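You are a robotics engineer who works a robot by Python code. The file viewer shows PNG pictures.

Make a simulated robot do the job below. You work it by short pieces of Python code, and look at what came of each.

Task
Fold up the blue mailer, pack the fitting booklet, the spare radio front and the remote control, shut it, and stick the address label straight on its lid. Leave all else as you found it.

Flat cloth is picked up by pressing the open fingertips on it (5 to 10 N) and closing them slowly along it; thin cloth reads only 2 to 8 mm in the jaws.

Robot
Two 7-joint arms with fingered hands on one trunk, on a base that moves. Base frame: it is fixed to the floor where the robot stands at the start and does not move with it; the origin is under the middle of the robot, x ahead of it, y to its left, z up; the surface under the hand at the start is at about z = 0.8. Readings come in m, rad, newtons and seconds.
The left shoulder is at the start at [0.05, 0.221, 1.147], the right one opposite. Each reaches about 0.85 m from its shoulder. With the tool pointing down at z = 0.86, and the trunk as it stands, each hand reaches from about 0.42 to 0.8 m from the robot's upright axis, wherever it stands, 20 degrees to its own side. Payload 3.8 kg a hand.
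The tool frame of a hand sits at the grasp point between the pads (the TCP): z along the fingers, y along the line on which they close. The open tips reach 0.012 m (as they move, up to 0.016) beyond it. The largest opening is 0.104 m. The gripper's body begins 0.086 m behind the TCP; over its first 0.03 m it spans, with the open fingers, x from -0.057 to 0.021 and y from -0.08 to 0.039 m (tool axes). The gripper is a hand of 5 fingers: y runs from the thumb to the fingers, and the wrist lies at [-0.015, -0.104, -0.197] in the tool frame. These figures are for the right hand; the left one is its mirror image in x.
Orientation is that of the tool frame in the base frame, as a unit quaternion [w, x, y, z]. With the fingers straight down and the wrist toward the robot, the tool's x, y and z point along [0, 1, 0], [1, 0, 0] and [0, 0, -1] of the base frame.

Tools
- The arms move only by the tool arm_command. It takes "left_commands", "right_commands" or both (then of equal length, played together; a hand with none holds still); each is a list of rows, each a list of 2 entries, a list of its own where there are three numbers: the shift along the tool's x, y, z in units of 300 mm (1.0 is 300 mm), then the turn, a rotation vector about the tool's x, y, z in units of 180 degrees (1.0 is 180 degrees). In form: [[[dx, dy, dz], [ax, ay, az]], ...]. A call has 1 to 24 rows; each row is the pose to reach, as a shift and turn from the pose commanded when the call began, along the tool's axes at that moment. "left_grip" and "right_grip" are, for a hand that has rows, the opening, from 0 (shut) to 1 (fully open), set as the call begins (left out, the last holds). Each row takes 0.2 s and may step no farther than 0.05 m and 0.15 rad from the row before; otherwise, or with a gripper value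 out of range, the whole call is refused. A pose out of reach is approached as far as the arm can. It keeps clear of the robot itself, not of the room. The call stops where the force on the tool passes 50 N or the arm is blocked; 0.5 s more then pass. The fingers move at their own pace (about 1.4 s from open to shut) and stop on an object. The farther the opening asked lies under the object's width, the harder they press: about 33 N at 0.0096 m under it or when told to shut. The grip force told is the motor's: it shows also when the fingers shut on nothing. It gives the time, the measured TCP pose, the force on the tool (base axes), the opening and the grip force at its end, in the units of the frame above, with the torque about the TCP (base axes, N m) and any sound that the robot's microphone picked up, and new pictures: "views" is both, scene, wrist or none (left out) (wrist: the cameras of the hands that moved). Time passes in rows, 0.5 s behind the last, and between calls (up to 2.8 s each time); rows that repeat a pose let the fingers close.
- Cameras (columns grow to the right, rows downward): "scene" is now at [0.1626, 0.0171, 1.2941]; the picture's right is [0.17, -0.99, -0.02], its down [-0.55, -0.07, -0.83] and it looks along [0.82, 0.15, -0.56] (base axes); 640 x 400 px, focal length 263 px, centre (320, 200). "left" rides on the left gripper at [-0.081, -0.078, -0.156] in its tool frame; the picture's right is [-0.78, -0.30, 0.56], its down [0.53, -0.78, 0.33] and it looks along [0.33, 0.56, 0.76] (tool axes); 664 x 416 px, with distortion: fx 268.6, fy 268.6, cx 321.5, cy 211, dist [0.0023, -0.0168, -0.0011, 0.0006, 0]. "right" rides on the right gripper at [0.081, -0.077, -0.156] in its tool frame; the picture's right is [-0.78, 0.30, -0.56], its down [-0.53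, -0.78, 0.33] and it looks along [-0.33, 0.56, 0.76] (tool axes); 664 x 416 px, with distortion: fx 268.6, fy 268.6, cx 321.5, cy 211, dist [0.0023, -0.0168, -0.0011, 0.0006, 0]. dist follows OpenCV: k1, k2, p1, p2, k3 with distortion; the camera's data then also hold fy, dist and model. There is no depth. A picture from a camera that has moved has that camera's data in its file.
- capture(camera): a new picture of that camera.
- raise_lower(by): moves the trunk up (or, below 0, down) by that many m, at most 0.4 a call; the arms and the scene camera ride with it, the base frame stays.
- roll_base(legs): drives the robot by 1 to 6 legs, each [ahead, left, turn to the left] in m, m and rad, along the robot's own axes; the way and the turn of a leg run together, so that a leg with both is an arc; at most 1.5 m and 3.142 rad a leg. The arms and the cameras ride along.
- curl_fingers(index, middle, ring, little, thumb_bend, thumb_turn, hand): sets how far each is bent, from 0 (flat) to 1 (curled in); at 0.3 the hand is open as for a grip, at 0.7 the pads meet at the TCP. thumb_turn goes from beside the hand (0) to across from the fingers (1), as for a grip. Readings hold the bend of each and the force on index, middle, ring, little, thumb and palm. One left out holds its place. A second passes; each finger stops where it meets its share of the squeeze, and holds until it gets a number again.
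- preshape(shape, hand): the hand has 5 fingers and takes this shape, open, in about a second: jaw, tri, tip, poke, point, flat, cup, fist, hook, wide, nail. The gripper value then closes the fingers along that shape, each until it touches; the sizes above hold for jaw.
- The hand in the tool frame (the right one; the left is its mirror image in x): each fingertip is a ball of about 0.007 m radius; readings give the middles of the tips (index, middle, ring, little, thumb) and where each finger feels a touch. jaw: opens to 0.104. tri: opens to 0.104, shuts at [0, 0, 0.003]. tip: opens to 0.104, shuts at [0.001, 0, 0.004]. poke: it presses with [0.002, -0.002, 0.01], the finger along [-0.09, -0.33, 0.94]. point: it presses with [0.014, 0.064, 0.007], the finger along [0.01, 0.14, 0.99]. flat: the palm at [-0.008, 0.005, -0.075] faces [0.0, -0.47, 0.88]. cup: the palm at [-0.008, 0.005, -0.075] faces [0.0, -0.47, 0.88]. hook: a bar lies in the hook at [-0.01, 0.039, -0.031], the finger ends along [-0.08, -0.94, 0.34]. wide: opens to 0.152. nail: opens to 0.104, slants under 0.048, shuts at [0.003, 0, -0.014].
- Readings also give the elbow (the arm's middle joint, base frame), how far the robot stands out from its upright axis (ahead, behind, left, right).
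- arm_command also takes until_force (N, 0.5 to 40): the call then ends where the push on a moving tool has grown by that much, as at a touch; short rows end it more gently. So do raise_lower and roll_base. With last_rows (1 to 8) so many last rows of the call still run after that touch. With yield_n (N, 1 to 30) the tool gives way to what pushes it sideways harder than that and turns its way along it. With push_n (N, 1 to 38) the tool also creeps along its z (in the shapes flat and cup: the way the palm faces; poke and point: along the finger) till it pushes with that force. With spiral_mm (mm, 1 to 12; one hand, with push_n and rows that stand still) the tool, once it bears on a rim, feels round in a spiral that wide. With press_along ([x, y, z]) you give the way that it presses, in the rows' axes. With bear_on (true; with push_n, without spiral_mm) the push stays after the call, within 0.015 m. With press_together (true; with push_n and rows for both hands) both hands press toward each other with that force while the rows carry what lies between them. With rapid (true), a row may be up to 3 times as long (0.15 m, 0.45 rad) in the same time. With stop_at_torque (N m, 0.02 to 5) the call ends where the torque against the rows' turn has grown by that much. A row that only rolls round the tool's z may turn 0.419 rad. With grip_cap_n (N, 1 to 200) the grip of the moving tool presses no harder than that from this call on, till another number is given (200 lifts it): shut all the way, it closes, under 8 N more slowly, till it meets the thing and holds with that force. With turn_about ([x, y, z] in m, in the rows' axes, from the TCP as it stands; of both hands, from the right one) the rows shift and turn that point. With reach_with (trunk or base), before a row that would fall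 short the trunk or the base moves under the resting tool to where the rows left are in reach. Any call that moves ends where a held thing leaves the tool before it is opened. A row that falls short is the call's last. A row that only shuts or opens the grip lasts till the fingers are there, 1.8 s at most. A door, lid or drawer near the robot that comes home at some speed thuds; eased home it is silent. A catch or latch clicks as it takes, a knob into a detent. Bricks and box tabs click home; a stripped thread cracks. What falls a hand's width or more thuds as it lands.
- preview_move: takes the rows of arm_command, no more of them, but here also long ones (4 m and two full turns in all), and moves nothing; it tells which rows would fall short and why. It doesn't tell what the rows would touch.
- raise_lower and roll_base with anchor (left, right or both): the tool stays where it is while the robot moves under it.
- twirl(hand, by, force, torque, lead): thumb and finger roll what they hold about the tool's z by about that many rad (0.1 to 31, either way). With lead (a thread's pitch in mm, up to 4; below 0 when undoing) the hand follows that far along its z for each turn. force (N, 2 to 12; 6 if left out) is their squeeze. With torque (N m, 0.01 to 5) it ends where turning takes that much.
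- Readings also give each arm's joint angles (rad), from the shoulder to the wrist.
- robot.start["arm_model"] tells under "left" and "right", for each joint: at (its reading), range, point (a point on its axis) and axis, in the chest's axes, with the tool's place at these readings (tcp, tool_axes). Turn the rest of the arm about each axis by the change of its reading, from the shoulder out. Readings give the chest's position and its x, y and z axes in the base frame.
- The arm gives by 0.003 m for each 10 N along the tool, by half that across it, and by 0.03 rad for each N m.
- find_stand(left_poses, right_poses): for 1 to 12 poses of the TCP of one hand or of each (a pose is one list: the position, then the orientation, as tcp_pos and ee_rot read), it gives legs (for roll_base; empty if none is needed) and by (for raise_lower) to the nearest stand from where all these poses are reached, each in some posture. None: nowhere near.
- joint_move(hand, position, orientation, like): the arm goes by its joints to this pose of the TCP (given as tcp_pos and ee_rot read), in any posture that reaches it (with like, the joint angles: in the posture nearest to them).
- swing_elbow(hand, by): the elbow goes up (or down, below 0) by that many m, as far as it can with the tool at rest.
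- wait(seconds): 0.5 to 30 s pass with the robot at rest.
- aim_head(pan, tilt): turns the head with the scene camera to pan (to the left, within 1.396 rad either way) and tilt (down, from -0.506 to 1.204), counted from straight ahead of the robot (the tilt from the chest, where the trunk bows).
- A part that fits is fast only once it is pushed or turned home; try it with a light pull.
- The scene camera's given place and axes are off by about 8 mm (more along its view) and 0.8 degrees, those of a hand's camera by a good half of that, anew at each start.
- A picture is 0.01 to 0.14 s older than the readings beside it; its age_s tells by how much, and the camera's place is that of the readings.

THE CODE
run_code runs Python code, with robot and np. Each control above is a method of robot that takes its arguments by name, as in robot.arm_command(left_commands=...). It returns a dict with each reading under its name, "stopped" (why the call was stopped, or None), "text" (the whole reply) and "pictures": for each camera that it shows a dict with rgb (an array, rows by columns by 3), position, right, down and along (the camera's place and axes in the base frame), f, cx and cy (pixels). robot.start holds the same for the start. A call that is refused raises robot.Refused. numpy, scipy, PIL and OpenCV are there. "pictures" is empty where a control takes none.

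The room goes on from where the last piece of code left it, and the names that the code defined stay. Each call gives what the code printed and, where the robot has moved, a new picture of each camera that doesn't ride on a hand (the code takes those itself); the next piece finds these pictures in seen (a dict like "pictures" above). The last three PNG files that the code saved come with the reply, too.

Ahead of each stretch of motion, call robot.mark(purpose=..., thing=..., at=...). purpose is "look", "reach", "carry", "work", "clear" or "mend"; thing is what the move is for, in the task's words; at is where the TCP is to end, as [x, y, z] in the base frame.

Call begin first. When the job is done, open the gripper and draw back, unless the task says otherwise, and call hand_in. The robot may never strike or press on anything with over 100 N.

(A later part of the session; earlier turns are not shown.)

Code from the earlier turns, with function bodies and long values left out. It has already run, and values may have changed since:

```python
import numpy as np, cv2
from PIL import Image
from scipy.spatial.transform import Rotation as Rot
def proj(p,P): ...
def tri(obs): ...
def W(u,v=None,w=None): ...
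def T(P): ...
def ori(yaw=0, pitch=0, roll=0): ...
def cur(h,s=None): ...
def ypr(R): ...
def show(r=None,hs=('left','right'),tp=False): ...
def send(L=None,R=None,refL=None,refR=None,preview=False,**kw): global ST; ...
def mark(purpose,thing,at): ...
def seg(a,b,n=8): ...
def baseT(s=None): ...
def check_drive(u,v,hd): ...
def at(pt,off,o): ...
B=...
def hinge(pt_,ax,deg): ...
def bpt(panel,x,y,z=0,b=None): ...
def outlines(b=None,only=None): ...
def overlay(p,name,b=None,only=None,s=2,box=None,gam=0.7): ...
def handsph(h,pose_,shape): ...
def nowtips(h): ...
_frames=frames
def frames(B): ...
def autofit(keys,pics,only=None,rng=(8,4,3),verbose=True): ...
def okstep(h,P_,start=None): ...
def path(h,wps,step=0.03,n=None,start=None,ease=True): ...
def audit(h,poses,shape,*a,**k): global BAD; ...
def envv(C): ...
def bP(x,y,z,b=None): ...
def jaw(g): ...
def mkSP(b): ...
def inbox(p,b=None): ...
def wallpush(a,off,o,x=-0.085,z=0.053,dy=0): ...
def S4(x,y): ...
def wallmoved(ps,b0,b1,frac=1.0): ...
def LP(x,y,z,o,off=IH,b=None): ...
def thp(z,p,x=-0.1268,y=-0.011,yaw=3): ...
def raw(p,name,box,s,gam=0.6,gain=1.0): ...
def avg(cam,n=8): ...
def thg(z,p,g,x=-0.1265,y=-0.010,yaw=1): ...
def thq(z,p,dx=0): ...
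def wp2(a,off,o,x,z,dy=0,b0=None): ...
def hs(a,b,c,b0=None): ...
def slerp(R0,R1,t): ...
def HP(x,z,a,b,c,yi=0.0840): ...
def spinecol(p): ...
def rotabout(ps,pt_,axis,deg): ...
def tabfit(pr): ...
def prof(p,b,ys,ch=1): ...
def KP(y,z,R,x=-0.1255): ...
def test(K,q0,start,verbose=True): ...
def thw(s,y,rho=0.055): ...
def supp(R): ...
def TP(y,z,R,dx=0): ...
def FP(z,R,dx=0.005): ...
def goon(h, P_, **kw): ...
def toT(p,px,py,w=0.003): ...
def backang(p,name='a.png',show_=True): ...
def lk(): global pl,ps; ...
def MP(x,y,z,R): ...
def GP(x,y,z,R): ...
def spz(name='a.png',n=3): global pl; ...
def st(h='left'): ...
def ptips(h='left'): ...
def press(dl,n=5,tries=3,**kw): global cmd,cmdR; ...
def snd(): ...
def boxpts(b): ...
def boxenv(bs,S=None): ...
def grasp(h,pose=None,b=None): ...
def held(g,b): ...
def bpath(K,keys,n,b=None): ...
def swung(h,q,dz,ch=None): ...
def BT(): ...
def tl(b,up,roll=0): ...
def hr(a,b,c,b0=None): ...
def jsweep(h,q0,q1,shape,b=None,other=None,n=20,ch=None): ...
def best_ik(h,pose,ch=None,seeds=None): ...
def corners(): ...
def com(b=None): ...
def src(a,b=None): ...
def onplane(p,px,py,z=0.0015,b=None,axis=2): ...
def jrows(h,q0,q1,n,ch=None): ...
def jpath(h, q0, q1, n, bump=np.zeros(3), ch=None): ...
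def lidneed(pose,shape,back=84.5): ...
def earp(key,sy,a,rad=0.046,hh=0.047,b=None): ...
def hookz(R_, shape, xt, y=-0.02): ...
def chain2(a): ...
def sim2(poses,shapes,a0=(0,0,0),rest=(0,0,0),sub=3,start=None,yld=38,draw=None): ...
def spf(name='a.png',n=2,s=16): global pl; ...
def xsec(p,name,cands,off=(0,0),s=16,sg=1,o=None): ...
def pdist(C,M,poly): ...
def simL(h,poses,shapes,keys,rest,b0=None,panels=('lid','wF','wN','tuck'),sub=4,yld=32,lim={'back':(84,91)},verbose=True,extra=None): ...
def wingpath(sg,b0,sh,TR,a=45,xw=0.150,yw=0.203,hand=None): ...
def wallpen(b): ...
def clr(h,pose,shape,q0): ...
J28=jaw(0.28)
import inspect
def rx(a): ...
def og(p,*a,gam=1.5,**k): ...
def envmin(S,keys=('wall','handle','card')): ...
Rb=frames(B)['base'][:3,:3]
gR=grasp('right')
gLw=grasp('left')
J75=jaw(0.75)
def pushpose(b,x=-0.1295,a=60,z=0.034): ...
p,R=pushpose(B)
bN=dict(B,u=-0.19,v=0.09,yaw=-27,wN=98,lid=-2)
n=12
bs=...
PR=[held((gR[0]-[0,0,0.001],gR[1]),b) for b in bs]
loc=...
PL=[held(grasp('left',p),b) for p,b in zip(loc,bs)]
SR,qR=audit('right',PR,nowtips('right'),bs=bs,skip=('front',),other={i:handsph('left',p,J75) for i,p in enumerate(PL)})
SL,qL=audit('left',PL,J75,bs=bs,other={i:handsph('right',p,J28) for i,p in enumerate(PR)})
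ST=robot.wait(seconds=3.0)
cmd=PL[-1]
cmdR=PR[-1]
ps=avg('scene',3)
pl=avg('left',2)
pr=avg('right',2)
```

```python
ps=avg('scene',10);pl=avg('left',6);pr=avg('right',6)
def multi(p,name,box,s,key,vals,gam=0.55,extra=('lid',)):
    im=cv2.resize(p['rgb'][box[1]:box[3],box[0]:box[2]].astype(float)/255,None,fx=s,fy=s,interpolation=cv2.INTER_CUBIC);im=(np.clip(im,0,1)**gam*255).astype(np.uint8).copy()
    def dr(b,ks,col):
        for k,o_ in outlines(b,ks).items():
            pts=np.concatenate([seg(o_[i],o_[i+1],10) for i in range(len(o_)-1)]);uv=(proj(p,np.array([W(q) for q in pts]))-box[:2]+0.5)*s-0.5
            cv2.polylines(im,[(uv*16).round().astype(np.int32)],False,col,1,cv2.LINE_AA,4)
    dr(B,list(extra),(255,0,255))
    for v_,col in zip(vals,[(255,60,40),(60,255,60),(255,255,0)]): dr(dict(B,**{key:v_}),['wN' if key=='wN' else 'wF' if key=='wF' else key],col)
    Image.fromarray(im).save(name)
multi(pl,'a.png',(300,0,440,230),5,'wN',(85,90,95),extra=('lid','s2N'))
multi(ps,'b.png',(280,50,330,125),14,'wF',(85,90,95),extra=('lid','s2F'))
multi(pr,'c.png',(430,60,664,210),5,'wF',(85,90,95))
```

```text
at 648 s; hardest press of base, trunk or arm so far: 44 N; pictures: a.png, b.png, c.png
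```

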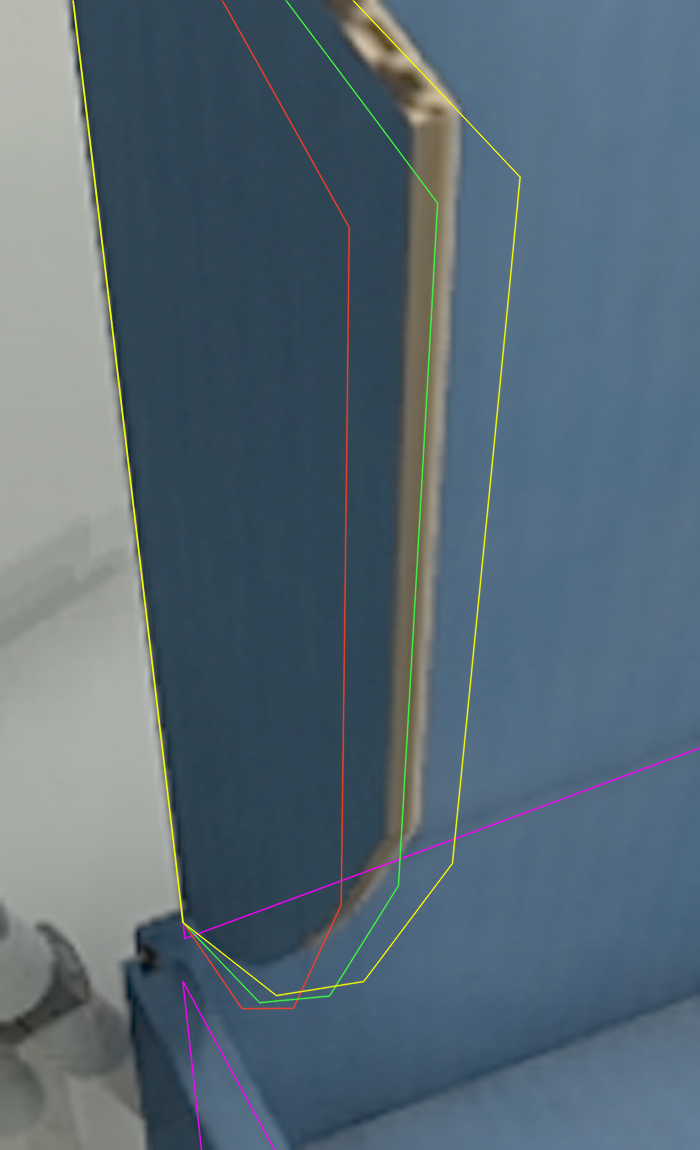

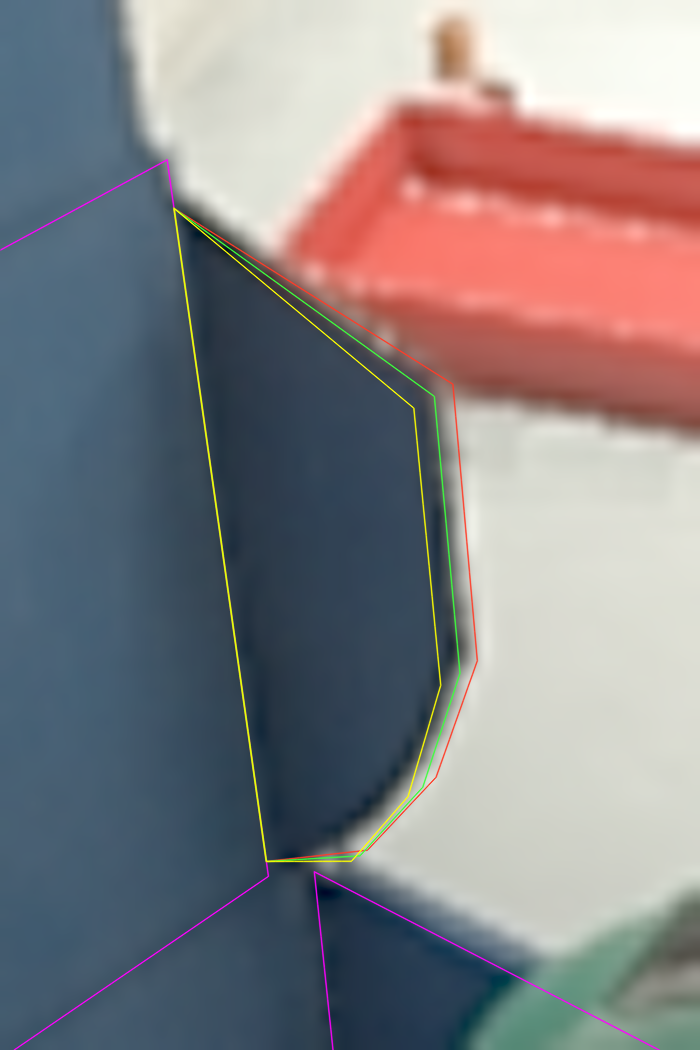

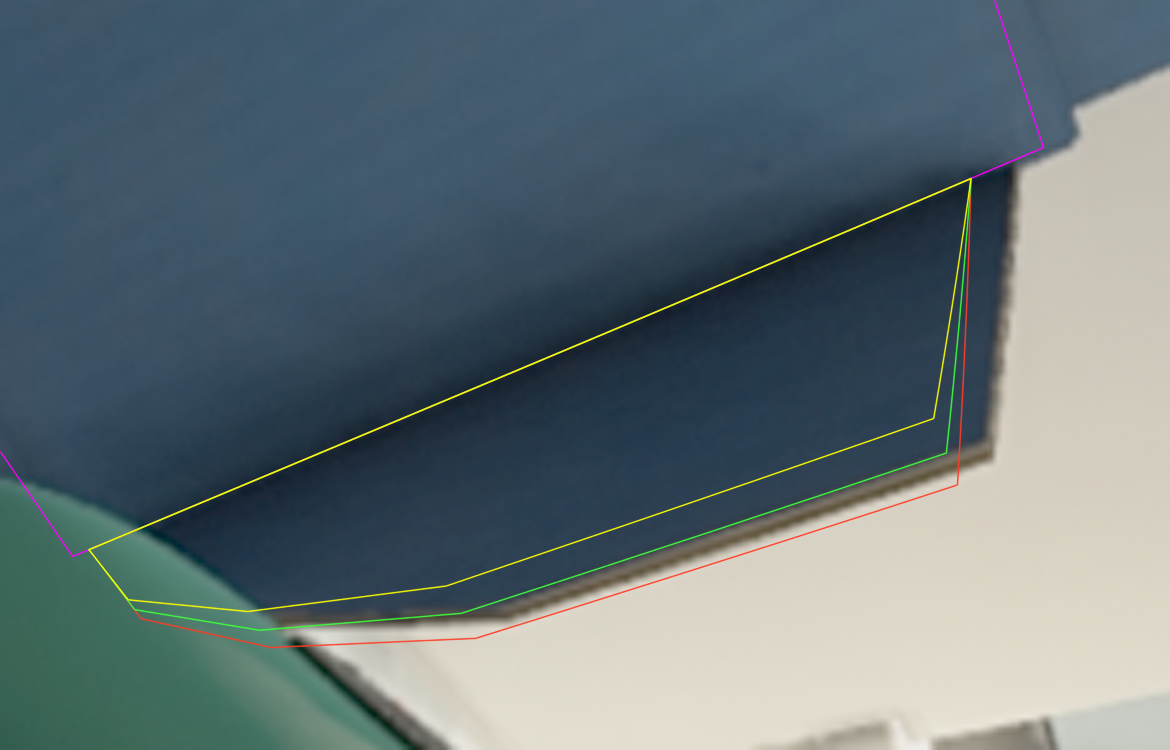

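```python
raw(pl,'a.png',(315,160,395,240),12,gam=0.45);raw(pl,'b.png',(540,70,620,130),14,gam=0.5);raw(pl,'c.png',(330,200,520,416),4,gam=0.5)
```

```text
at 648 s; hardest press of base, trunk or arm so far: 44 N; pictures: a.png, b.png, c.png
```

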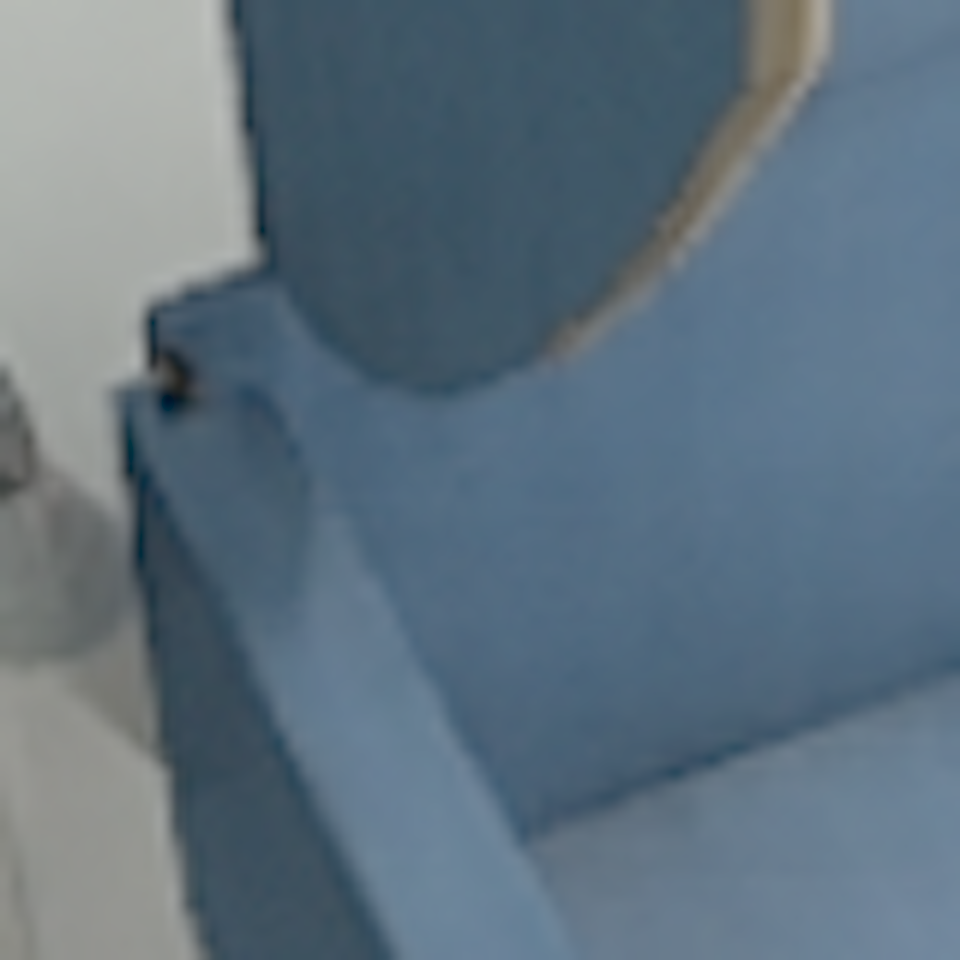

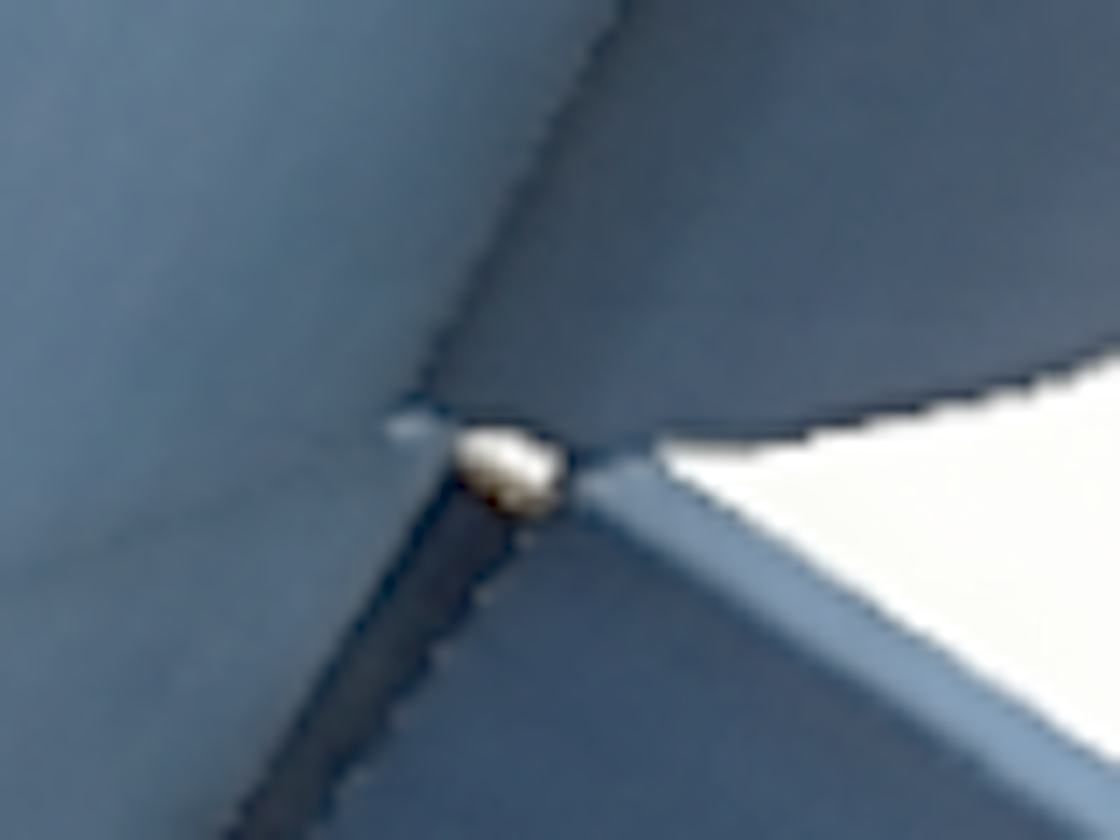

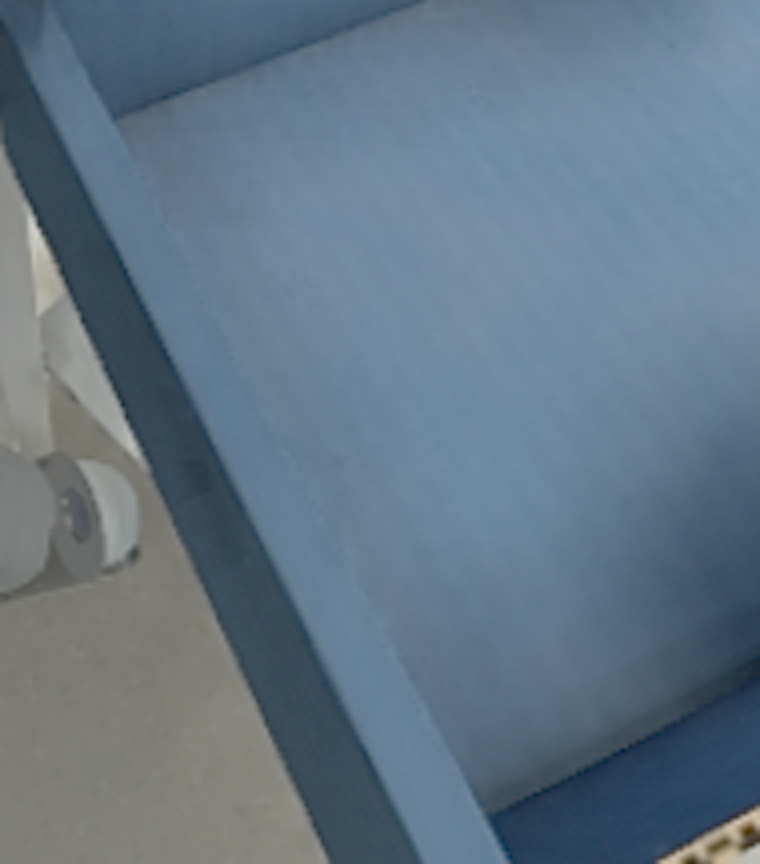

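```python
def pa(x,y): return (315+x/12-0.5,160+y/12-0.5)
for nm,(x,y) in dict(in1=(270,410),in2=(575,950),out1=(120,390),out2=(400,955)).items(): print(nm,(onplane(pl,*pa(x,y),z=0.072)*1000).round(1))
for yv in (0.078,0.082):
    for nm,(x,y) in dict(hinge=(262,260),hinge2=(228,5),back=(150,305)).items(): print(yv,nm,(onplane(pl,*pa(x,y),z=yv,axis=1)*1000).round(1))
for nm,(x,y) in dict(tip=(748,85),low=(440,395),mid=(555,350)).items(): print(nm,(onplane(pl,*pa(x,y),z=-0.108,axis=0)*1000).round(1))
print((inbox(T(pl['position']))*1000).round())
```

```text
in1 [-109.8   72.4   72. ]
in2 [-109.4   31.7   72. ]
out1 [-117.5   77.8   72. ]
out2 [-118.1   35.3   72. ]
0.078 hinge [-107.6   78.    78.9]
0.078 hinge2 [-108.4   78.   100.7]
0.078 back [-114.9   78.    78.5]
0.082 hinge [-106.2   82.    73.9]
0.082 hinge2 [-107.    82.    96.4]
0.082 back [-113.7   82.    73.5]
tip [-108.    26.1  143.6]
low [-108.    51.7   96.5]
mid [-108.    39.5  114. ]
[-150.  -41.  227.]
at 648 s; hardest press of base, trunk or arm so far: 44 N; pictures: none, as the robot has not moved
```

```python
B.update(wN=90,wF=89);Rb=frames(B)['base'][:3,:3];bx,by,bz=Rb.T
def rb(a,l,w,yaw,pitch,roll=0,b=None):
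    b=baseT() if b is None else b;h=np.radians(b[2]);return (np.array([b[0]+a*np.cos(h)-l*np.sin(h),b[1]+a*np.sin(h)+l*np.cos(h),w]),ori(b[2]+yaw,pitch,roll))
pR,RR=cur('right');TRv=rb(0.52,-0.19,0.38,8,52,0)
PR=[(pR,RR)]+path('right',[(pR+np.array([-0.004,0,0.065]),RR),(np.array([-0.25,-0.04,0.21]),ori(62,12,-4)),(np.array([-0.265,-0.12,0.33]),ori(42,35,0)),TRv],step=0.04)
print(len(PR))
def arc(b,s,dyaw):
    a0=np.radians(b['yaw']);d=np.radians(dyaw)
    if abs(d)<1e-6: return dict(b,u=b['u']+s*np.cos(a0),v=b['v']+s*np.sin(a0))
    r_=s/d;return dict(b,u=b['u']+r_*(np.sin(a0+d)-np.sin(a0)),v=b['v']-r_*(np.cos(a0+d)-np.cos(a0)),yaw=b['yaw']+dyaw)
J75=nowtips('left');print(J75.round(4).tolist())
P0=pushpose(B,x=-0.1275);print([(inbox(P0[0]+P0[1]@(t*[-1,1,1]))*1000).round(1).tolist() for t in J75])
PL=path('left',[pushpose(B,x=-0.142,z=0.04),P0],n=5)
nb=len(PR)-len(PL);w_=np.ones(nb);w_[:2]=(0.3,0.7);w_[-1]=0.6;ss=np.cumsum(w_)/w_.sum()
S1_=0.17;bs=[B]*5+[arc(B,S1_*s,0) for s in ss];PL=PL+[pushpose(b,x=-0.1275) for b in bs[5:]]
print(okstep('left',PL),okstep('right',PR),{k:round(bs[-1][k],3) for k in('u','v','yaw')})
SR,qR=audit('right',PR[2:],J28,bs=bs[2:],other={i:handsph('left',p,J75) for i,p in enumerate(PL[2:])})
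SL,qL=audit('left',PL,J75,bs=bs,other=SR);boxenv(bs)
print([np.round(s[0],2) for s in SL+SR if s[2]=='elbow'],min(c[2]-r_ for c,r_,n in handsph('right',TRv,J28)))
send(L=PL,R=PR,refR=cmdR,preview=True);print(baseT())
```

```text
14
[[0.0065, 0.0456, 0.0036], [-0.0114, 0.0461, 0.0038], [-0.0284, 0.045, 0.0006], [-0.042, 0.0461, -0.0133], [-0.0004, -0.0472, 0.0029]]
[[-126.8, 59.5, 35.4], [-142.2, 59.2, 26.3], [-158.4, 57.2, 20.6], [-177.2, 57.4, 25.8], [-128.2, -33.5, 32.6]]
True True {'u': np.float64(-0.04), 'v': np.float64(0.03), 'yaw': -20.394}
right err 0.000 {'card': (0.037, 'fore', 0)} min|j6| 0.94 limit j4 0.08 q [ 0.59  1.16 -0.44  2.43  0.13 -0.94  1.13]
left err 0.000 {'back': (0.012, 'f0tip', 0), 'eFN': (0.007, 'thumbtip', 4), 'eBN': (0.003, 'f0tip', 4), 'sN': (0.001, 'f0tip', 4), 's2N': (0.007, 'f0tip', 4)} min|j6| 1.10 limit j2 0.39 q [ 0.87 -0.01 -0.7   0.91 -0.2  -1.1   1.81]
box {'rib': (0.107, 13), 'post': (0.059, 8), 'wall': (0.128, 0), 'handle': (0.138, 0), 'card': (0.199, 13)}
[array([-0.62,  0.07,  0.22]), array([-0.52, -0.62,  0.31])] 0.3499064407789882
every row is in reach
left fingertips at the last pose, as now bent (base frame): [[0.644, 0.182, 0.836], [0.633, 0.193, 0.827], [0.623, 0.205, 0.822], [0.61, 0.219, 0.828], [0.57, 0.124, 0.834]]
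right fingertips at the last pose, as now bent (base frame): [[0.389, -0.044, 1.186], [0.387, -0.06, 1.184], [0.382, -0.077, 1.183], [0.37, -0.091, 1.192], [0.38, -0.049, 1.176]]
[-0.79689219 -0.19968087 19.89191455]
at 648 s; hardest press of base, trunk or arm so far: 44 N; pictures: scene
```

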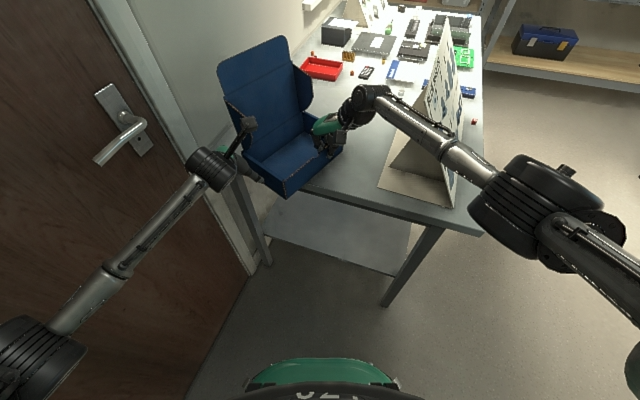

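```python
TRv=rb(0.57,-0.19,0.38,8,62,0)
PR=[(pR,RR)]+path('right',[(pR+np.array([-0.004,0,0.065]),RR),(np.array([-0.235,-0.03,0.21]),ori(62,14,-4)),(np.array([-0.225,-0.10,0.335]),ori(42,42,0)),TRv],step=0.04)
PL=path('left',[pushpose(B,x=-0.142,z=0.04),P0],n=7)
nb=len(PR)-len(PL);w_=np.ones(nb);w_[:2]=(0.3,0.7);w_[-1]=0.6;ss=np.cumsum(w_)/w_.sum()
bs=[B]*7+[arc(B,0.04*s,0) for s in ss];PL=PL+[pushpose(b,x=-0.1275) for b in bs[7:]]
SR,qR=audit('right',PR[2:],J28,bs=bs[2:],other={i:handsph('left',p,J75) for i,p in enumerate(PL[2:])});assert not BAD
print([np.round(s[0],2) for s in SR if s[2]=='elbow'],len(PR))
mark('carry','blue mailer',PL[-1][0])
r=send(L=PL,R=PR,refR=cmdR,right_grip=0.3,grip_cap_n=40);show();snd();assert not r['stopped']
cmd=PL[-1];B.update({k:float(bs[-1][k]) for k in('u','v','yaw')})
ps=avg('scene',3);pl=avg('left',2)
autofit(['u','v','yaw'],[ps,pl],rng=(10,6,3),only=['base','front','lid','tuck','wF','sF']);st('left')
b0=baseT();d=0.175*np.array([np.cos(np.radians(B['yaw'])),np.sin(np.radians(B['yaw']))]);check_drive(b0[0]+d[0],b0[1]+d[1],b0[2])
```

```text
right err 0.000 {'card': (0.036, 'fore', 0)} min|j6| 0.73 limit j4 0.26 q [ 0.47  0.87 -0.37  2.26 -0.14 -0.73  1.03]
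[array([-0.52, -0.57,  0.24])] 15
t 652.4 stopped: None []
  left [-0.2792  0.1357  0.0376] [ 72.3  -0.1 -30.2] F [-0.6  0.7  0. ] gap 0.0774 ff [0.0, 0.0, 0.0, 0.0, 0.2, 0.0] elb [-0.74  0.14  0.16] []
  right [-0.1962 -0.1845  0.381 ] [27.8 61.6  0.2] F [-0.8  0.1  0.6] gap 0.0322 ff [0.0, 0.0, 0.0, 0.0, 0.1, 0.1] elb [-0.52 -0.57  0.24] []
['t: 652.4', 'hardest press of base, trunk or arm so far: 44 N', 'stops so far: 1']
{'u': -0.1636, 'v': 0.0731, 'yaw': -25.0} n [27, 6] med 0.97
tips [[-129.5, 54.2, 36.2], [-144.8, 52.8, 27.0], [-160.9, 49.6, 21.2], [-179.6, 48.4, 26.4], [-124.2, -38.6, 33.5]]
touch []
left {'wall': (0.153, 'elbow', np.float64(0.0)), 'handle': (0.146, 'palm', np.float64(0.0)), 'card': (0.159, 'wrist', np.float64(1.0)), 'table': (0.072, 'knuckle', np.float64(1.0))}
right {'wall': (0.532, 'cam', np.float64(0.0)), 'handle': (0.488, 'cam', np.float64(0.0)), 'card': (0.104, 'cam', np.float64(1.0)), 'table': (0.279, 'elbow', np.float64(1.0))}
at 652 s; hardest press of base, trunk or arm so far: 44 N; pictures: scene
```

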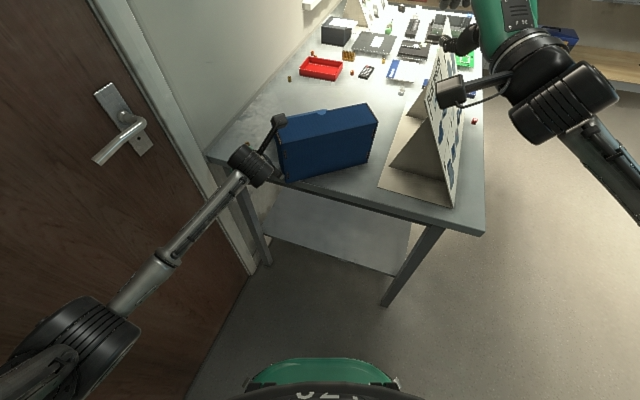

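```python
ps=avg('scene',8);pl=avg('left',4);pr=avg('right',4)
raw(ps,'a.png',(190,30,420,220),5,gam=0.7);raw(pl,'b.png',(0,0,664,416),2);raw(pr,'c.png',(0,0,664,416),2)
print(ST['text'][:300])
```

```text
t: 652.4
left_tcp_pos: [0.5248, 0.2583, 0.8376]
left_ee_rot: [0.237, 0.398, 0.88, -0.108]
left_ft_force: [-0.2, 0.9, 0.0]
left_torque: [-0.01, 0.0, 0.02]
left_finger_gap: 0.0774
left_gripper_force: 0.0
left_shape: jaw
left_bend: [0.4, 0.4, 0.4, 0.41, 0.4, 0.99]
left_finger forces: [0.0, 0.0, 0.0, 0.
at 652 s; hardest press of base, trunk or arm so far: 44 N; pictures: a.png, b.png, c.png
```

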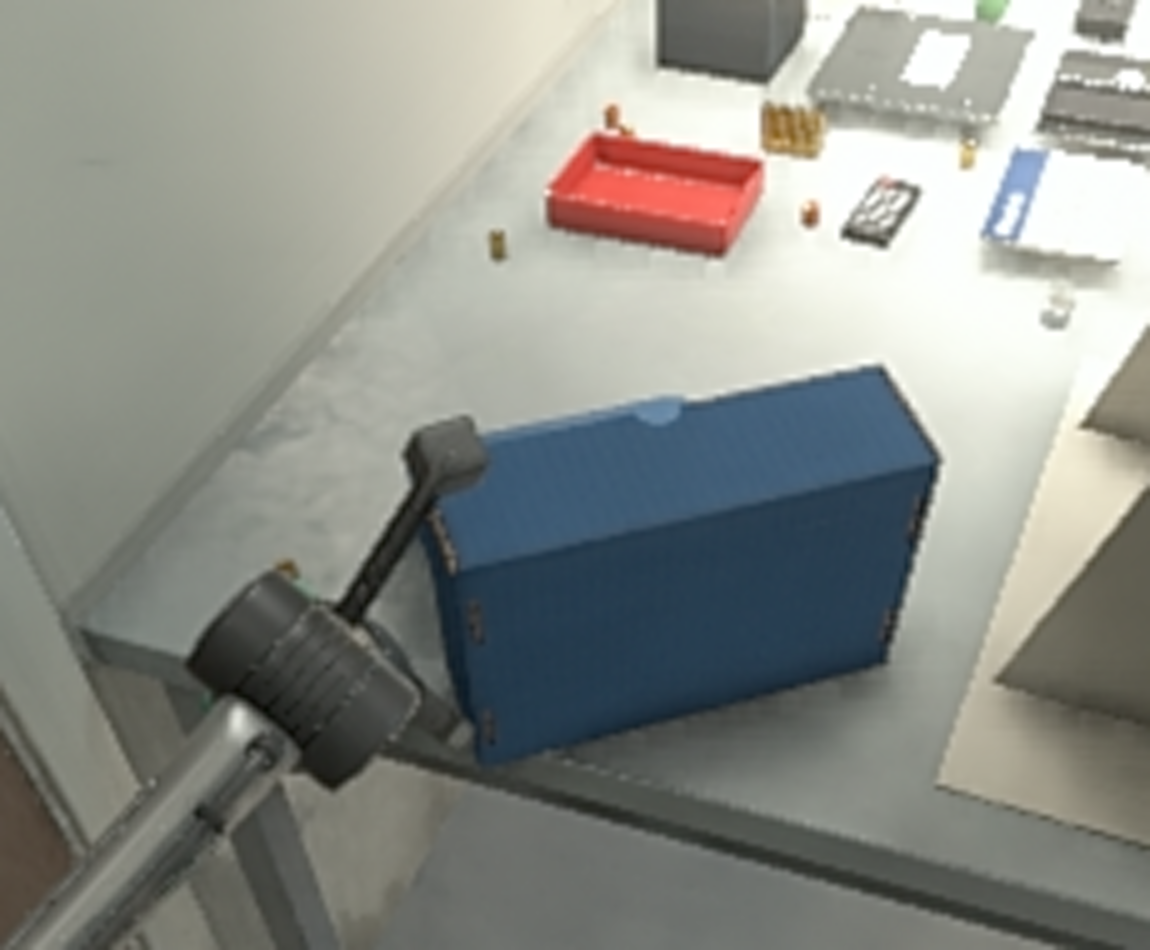

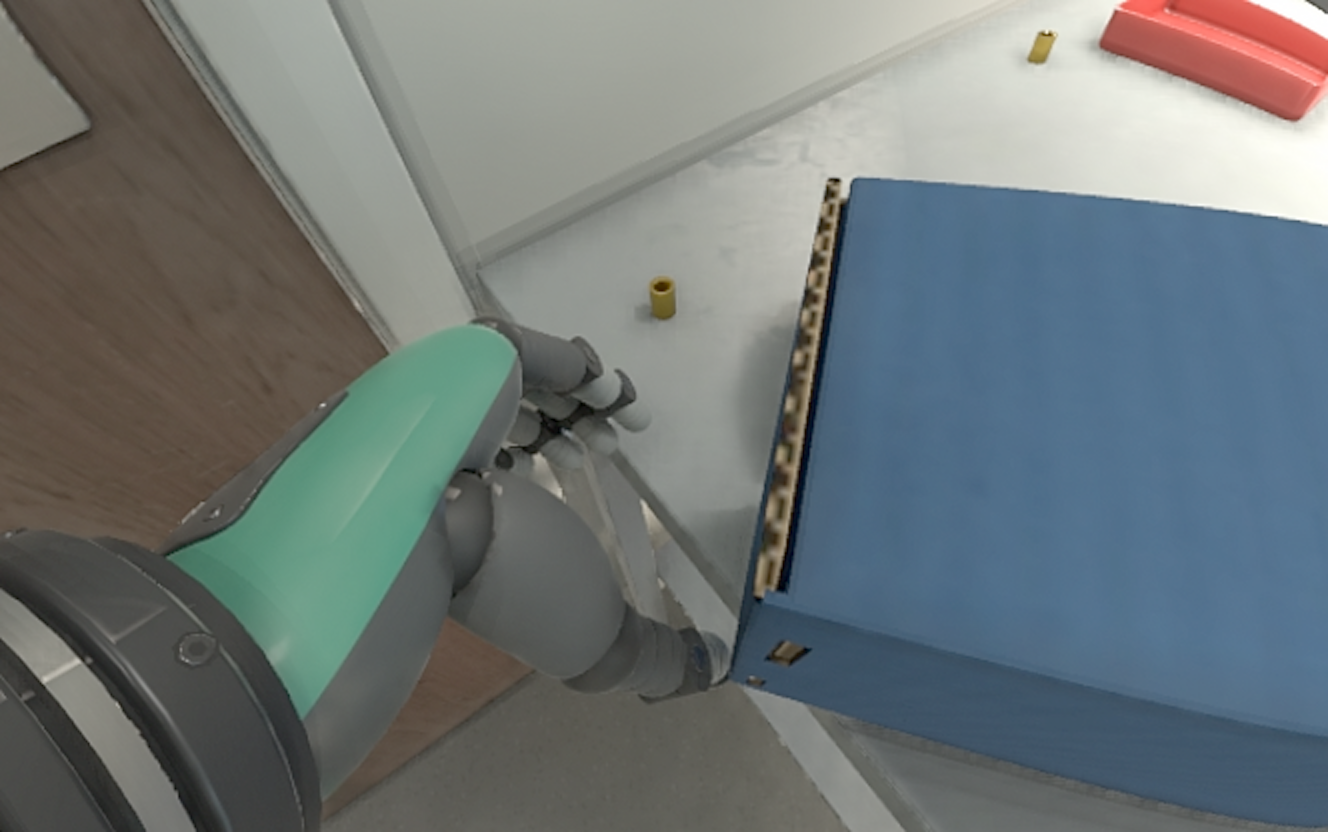

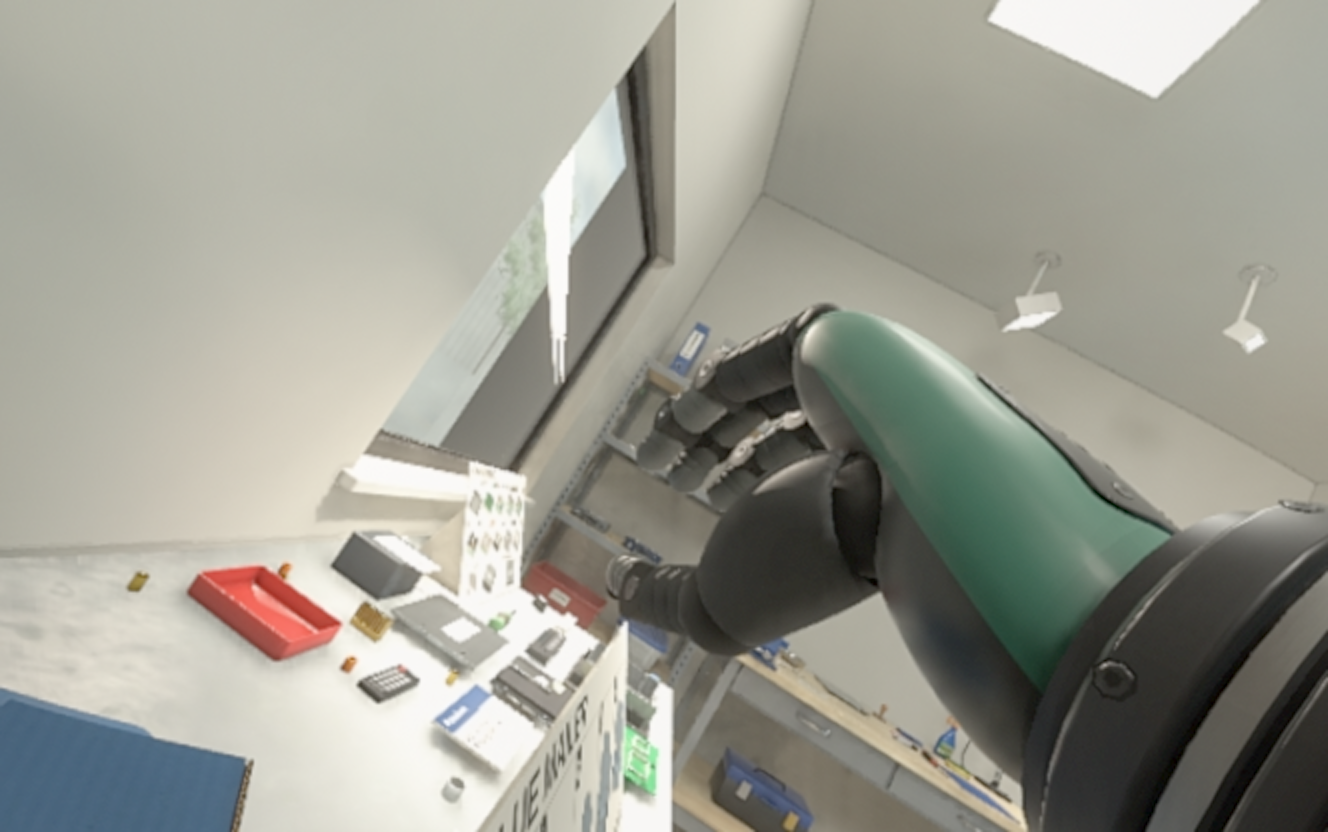

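```python
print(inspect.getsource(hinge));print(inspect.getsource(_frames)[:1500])
_frames1=frames
def frames(B):
    F=_frames1(B);rho=B.get('rho',0)
    if not rho: return F
    M=F['base'];a=np.radians(B['yaw']);ax=np.array([np.cos(a),np.sin(a),0]);ay=np.array([-np.sin(a),np.cos(a),0])
    c=np.array([B['u'],B['v'],B.get('w',0)])+0.0765*ay
    R=Rot.from_rotvec(-ax*np.radians(rho)).as_matrix();G=np.eye(4);G[:3,:3]=R;G[:3,3]=c-R@c
    return {k:G@M for k,M in F.items()}
a=toT(ps,190+480/5,30+765/5,0);b_=toT(ps,190+888/5,30+660/5,0);print(a,b_,np.linalg.norm(b_-a))
yw=np.degrees(np.arctan2(*(b_-a)[1::-1]));m=(a+b_)/2;ay=np.array([-np.sin(np.radians(yw)),np.cos(np.radians(yw))])
B.update(u=m[0]-0.0765*ay[0],v=m[1]-0.0765*ay[1],yaw=yw,rho=90,back=88,lid=2)
autofit(['u','v','yaw','rho'],[ps,pl,pr],rng=(8,5,3),only=['base','front','sN','sF'])
overlay(ps,'a.png',s=4,box=(190,30,420,220));overlay(pl,'b.png',s=2);overlay(pr,'c.png',s=3,box=(0,280,300,416))
```

```text
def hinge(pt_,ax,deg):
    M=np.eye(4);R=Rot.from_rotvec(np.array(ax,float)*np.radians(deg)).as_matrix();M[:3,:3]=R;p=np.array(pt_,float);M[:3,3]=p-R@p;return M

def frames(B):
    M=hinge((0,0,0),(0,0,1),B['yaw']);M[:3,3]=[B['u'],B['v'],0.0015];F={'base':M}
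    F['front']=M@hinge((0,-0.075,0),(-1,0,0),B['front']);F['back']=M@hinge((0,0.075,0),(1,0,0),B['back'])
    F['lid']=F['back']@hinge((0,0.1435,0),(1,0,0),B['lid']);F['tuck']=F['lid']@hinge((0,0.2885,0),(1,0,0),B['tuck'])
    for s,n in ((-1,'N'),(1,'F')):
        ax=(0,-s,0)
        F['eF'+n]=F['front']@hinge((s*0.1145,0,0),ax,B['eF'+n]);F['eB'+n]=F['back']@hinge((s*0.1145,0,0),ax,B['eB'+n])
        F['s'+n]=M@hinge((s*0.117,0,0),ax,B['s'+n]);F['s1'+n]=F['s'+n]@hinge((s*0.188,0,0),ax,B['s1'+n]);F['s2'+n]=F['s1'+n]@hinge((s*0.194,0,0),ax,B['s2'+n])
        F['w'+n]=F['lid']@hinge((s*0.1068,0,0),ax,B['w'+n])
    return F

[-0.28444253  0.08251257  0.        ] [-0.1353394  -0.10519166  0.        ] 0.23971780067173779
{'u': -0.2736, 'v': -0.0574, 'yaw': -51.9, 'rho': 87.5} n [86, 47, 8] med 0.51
at 652 s; hardest press of base, trunk or arm so far: 44 N; pictures: a.png, b.png, c.png
```

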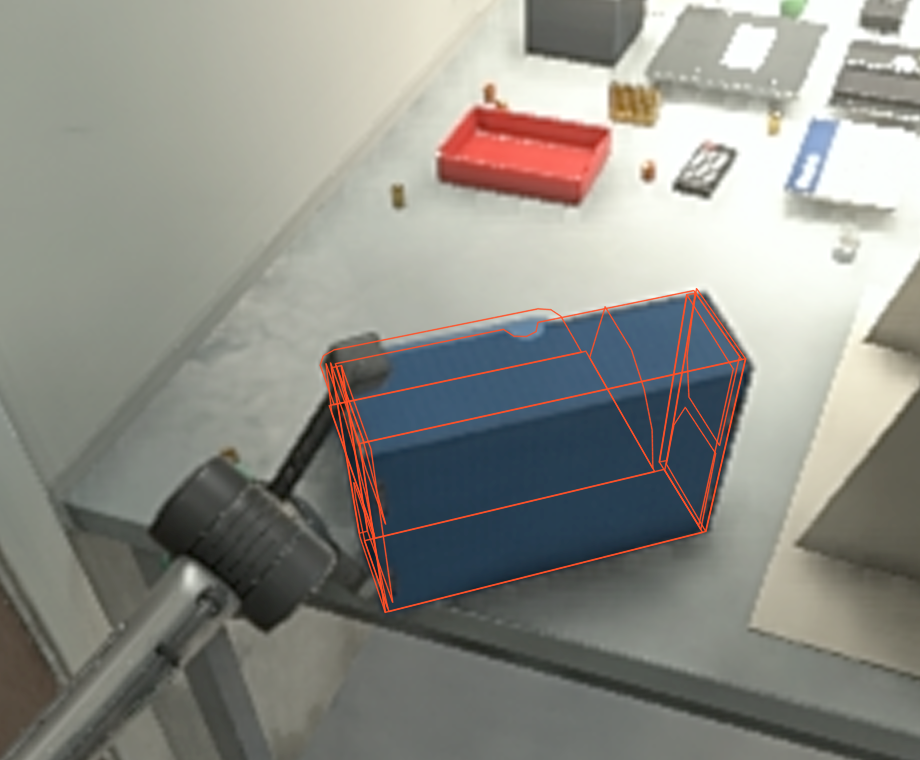

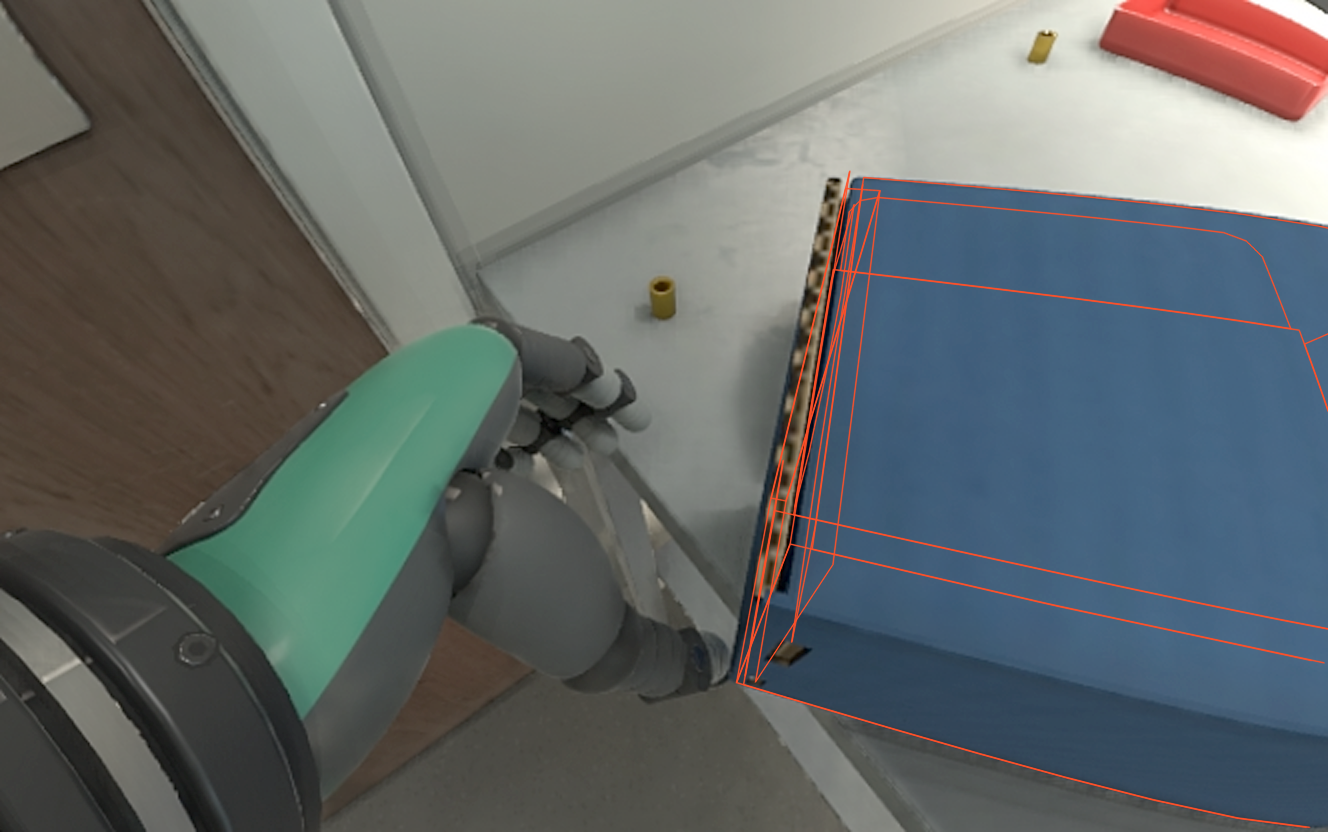

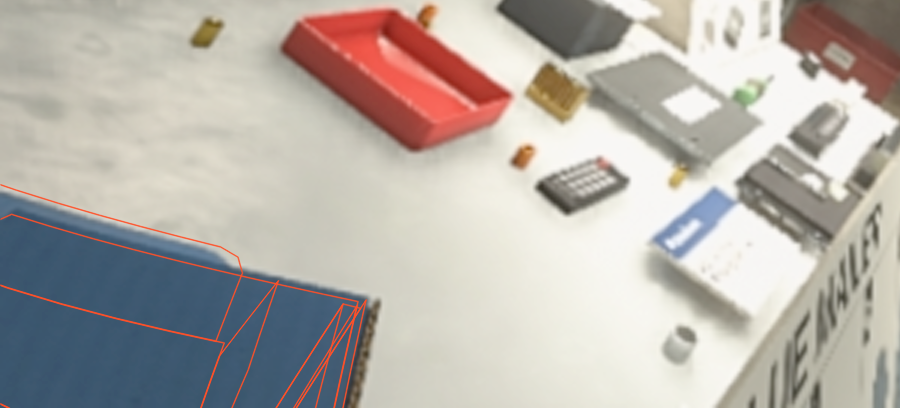

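```python
X1,e1=tri([(ps,190+460/5-0.4,30+570/5-0.4),(pl,770/2,600/2)]);print(T(X1).round(4),e1)
X2,e2=tri([(ps,190+882/5-0.4,30+367/5-0.4),(pr,246/2,760/2)]);print(T(X2).round(4),e2)
print(toT(ps,190+938/5-0.4,30+460/5-0.4,T(X1)[2]).round(4),toT(pl,855/2,179/2,T(X2)[2]).round(4))
for rho in (83,85,87):
    b=dict(B,rho=rho);print(rho,[bpt(k,*x,b).round(4).tolist() for k,x in (('base',(-0.117,-0.0765,-0.0015)),('front',(0.1145,-0.1445,-0.0015)),('base',(0.117,-0.0765,-0.0015)),('front',(-0.1145,-0.1445,-0.0015)))])
raw(ps,'a.png',(275,135,305,190),16,gam=0.5);raw(ps,'b.png',(355,110,385,170),16,gam=0.5);raw(pl,'c.png',(360,280,440,360),10,gam=0.5)
```

```text
[-0.2936  0.0743  0.1464] [array([-0.8,  0.1]), array([7.7, 3. ])]
[-0.1029 -0.0694  0.163 ] [array([-0.1, -0.9]), array([-1.1,  2.2])]
[-0.1463 -0.1096  0.1464] [-0.2464  0.1121  0.163 ]
83 [[-0.3003, 0.0704, 0.1519], [-0.1019, -0.0682, 0.1605], [-0.1558, -0.1137, 0.1519], [-0.2433, 0.1119, 0.1605]]
85 [[-0.2961, 0.0737, 0.1524], [-0.0975, -0.0648, 0.1586], [-0.1516, -0.1104, 0.1524], [-0.2389, 0.1154, 0.1586]]
87 [[-0.2919, 0.077, 0.1528], [-0.0932, -0.0614, 0.1565], [-0.1475, -0.1071, 0.1528], [-0.2346, 0.1188, 0.1565]]
at 652 s; hardest press of base, trunk or arm so far: 44 N; pictures: a.png, b.png, c.png
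```

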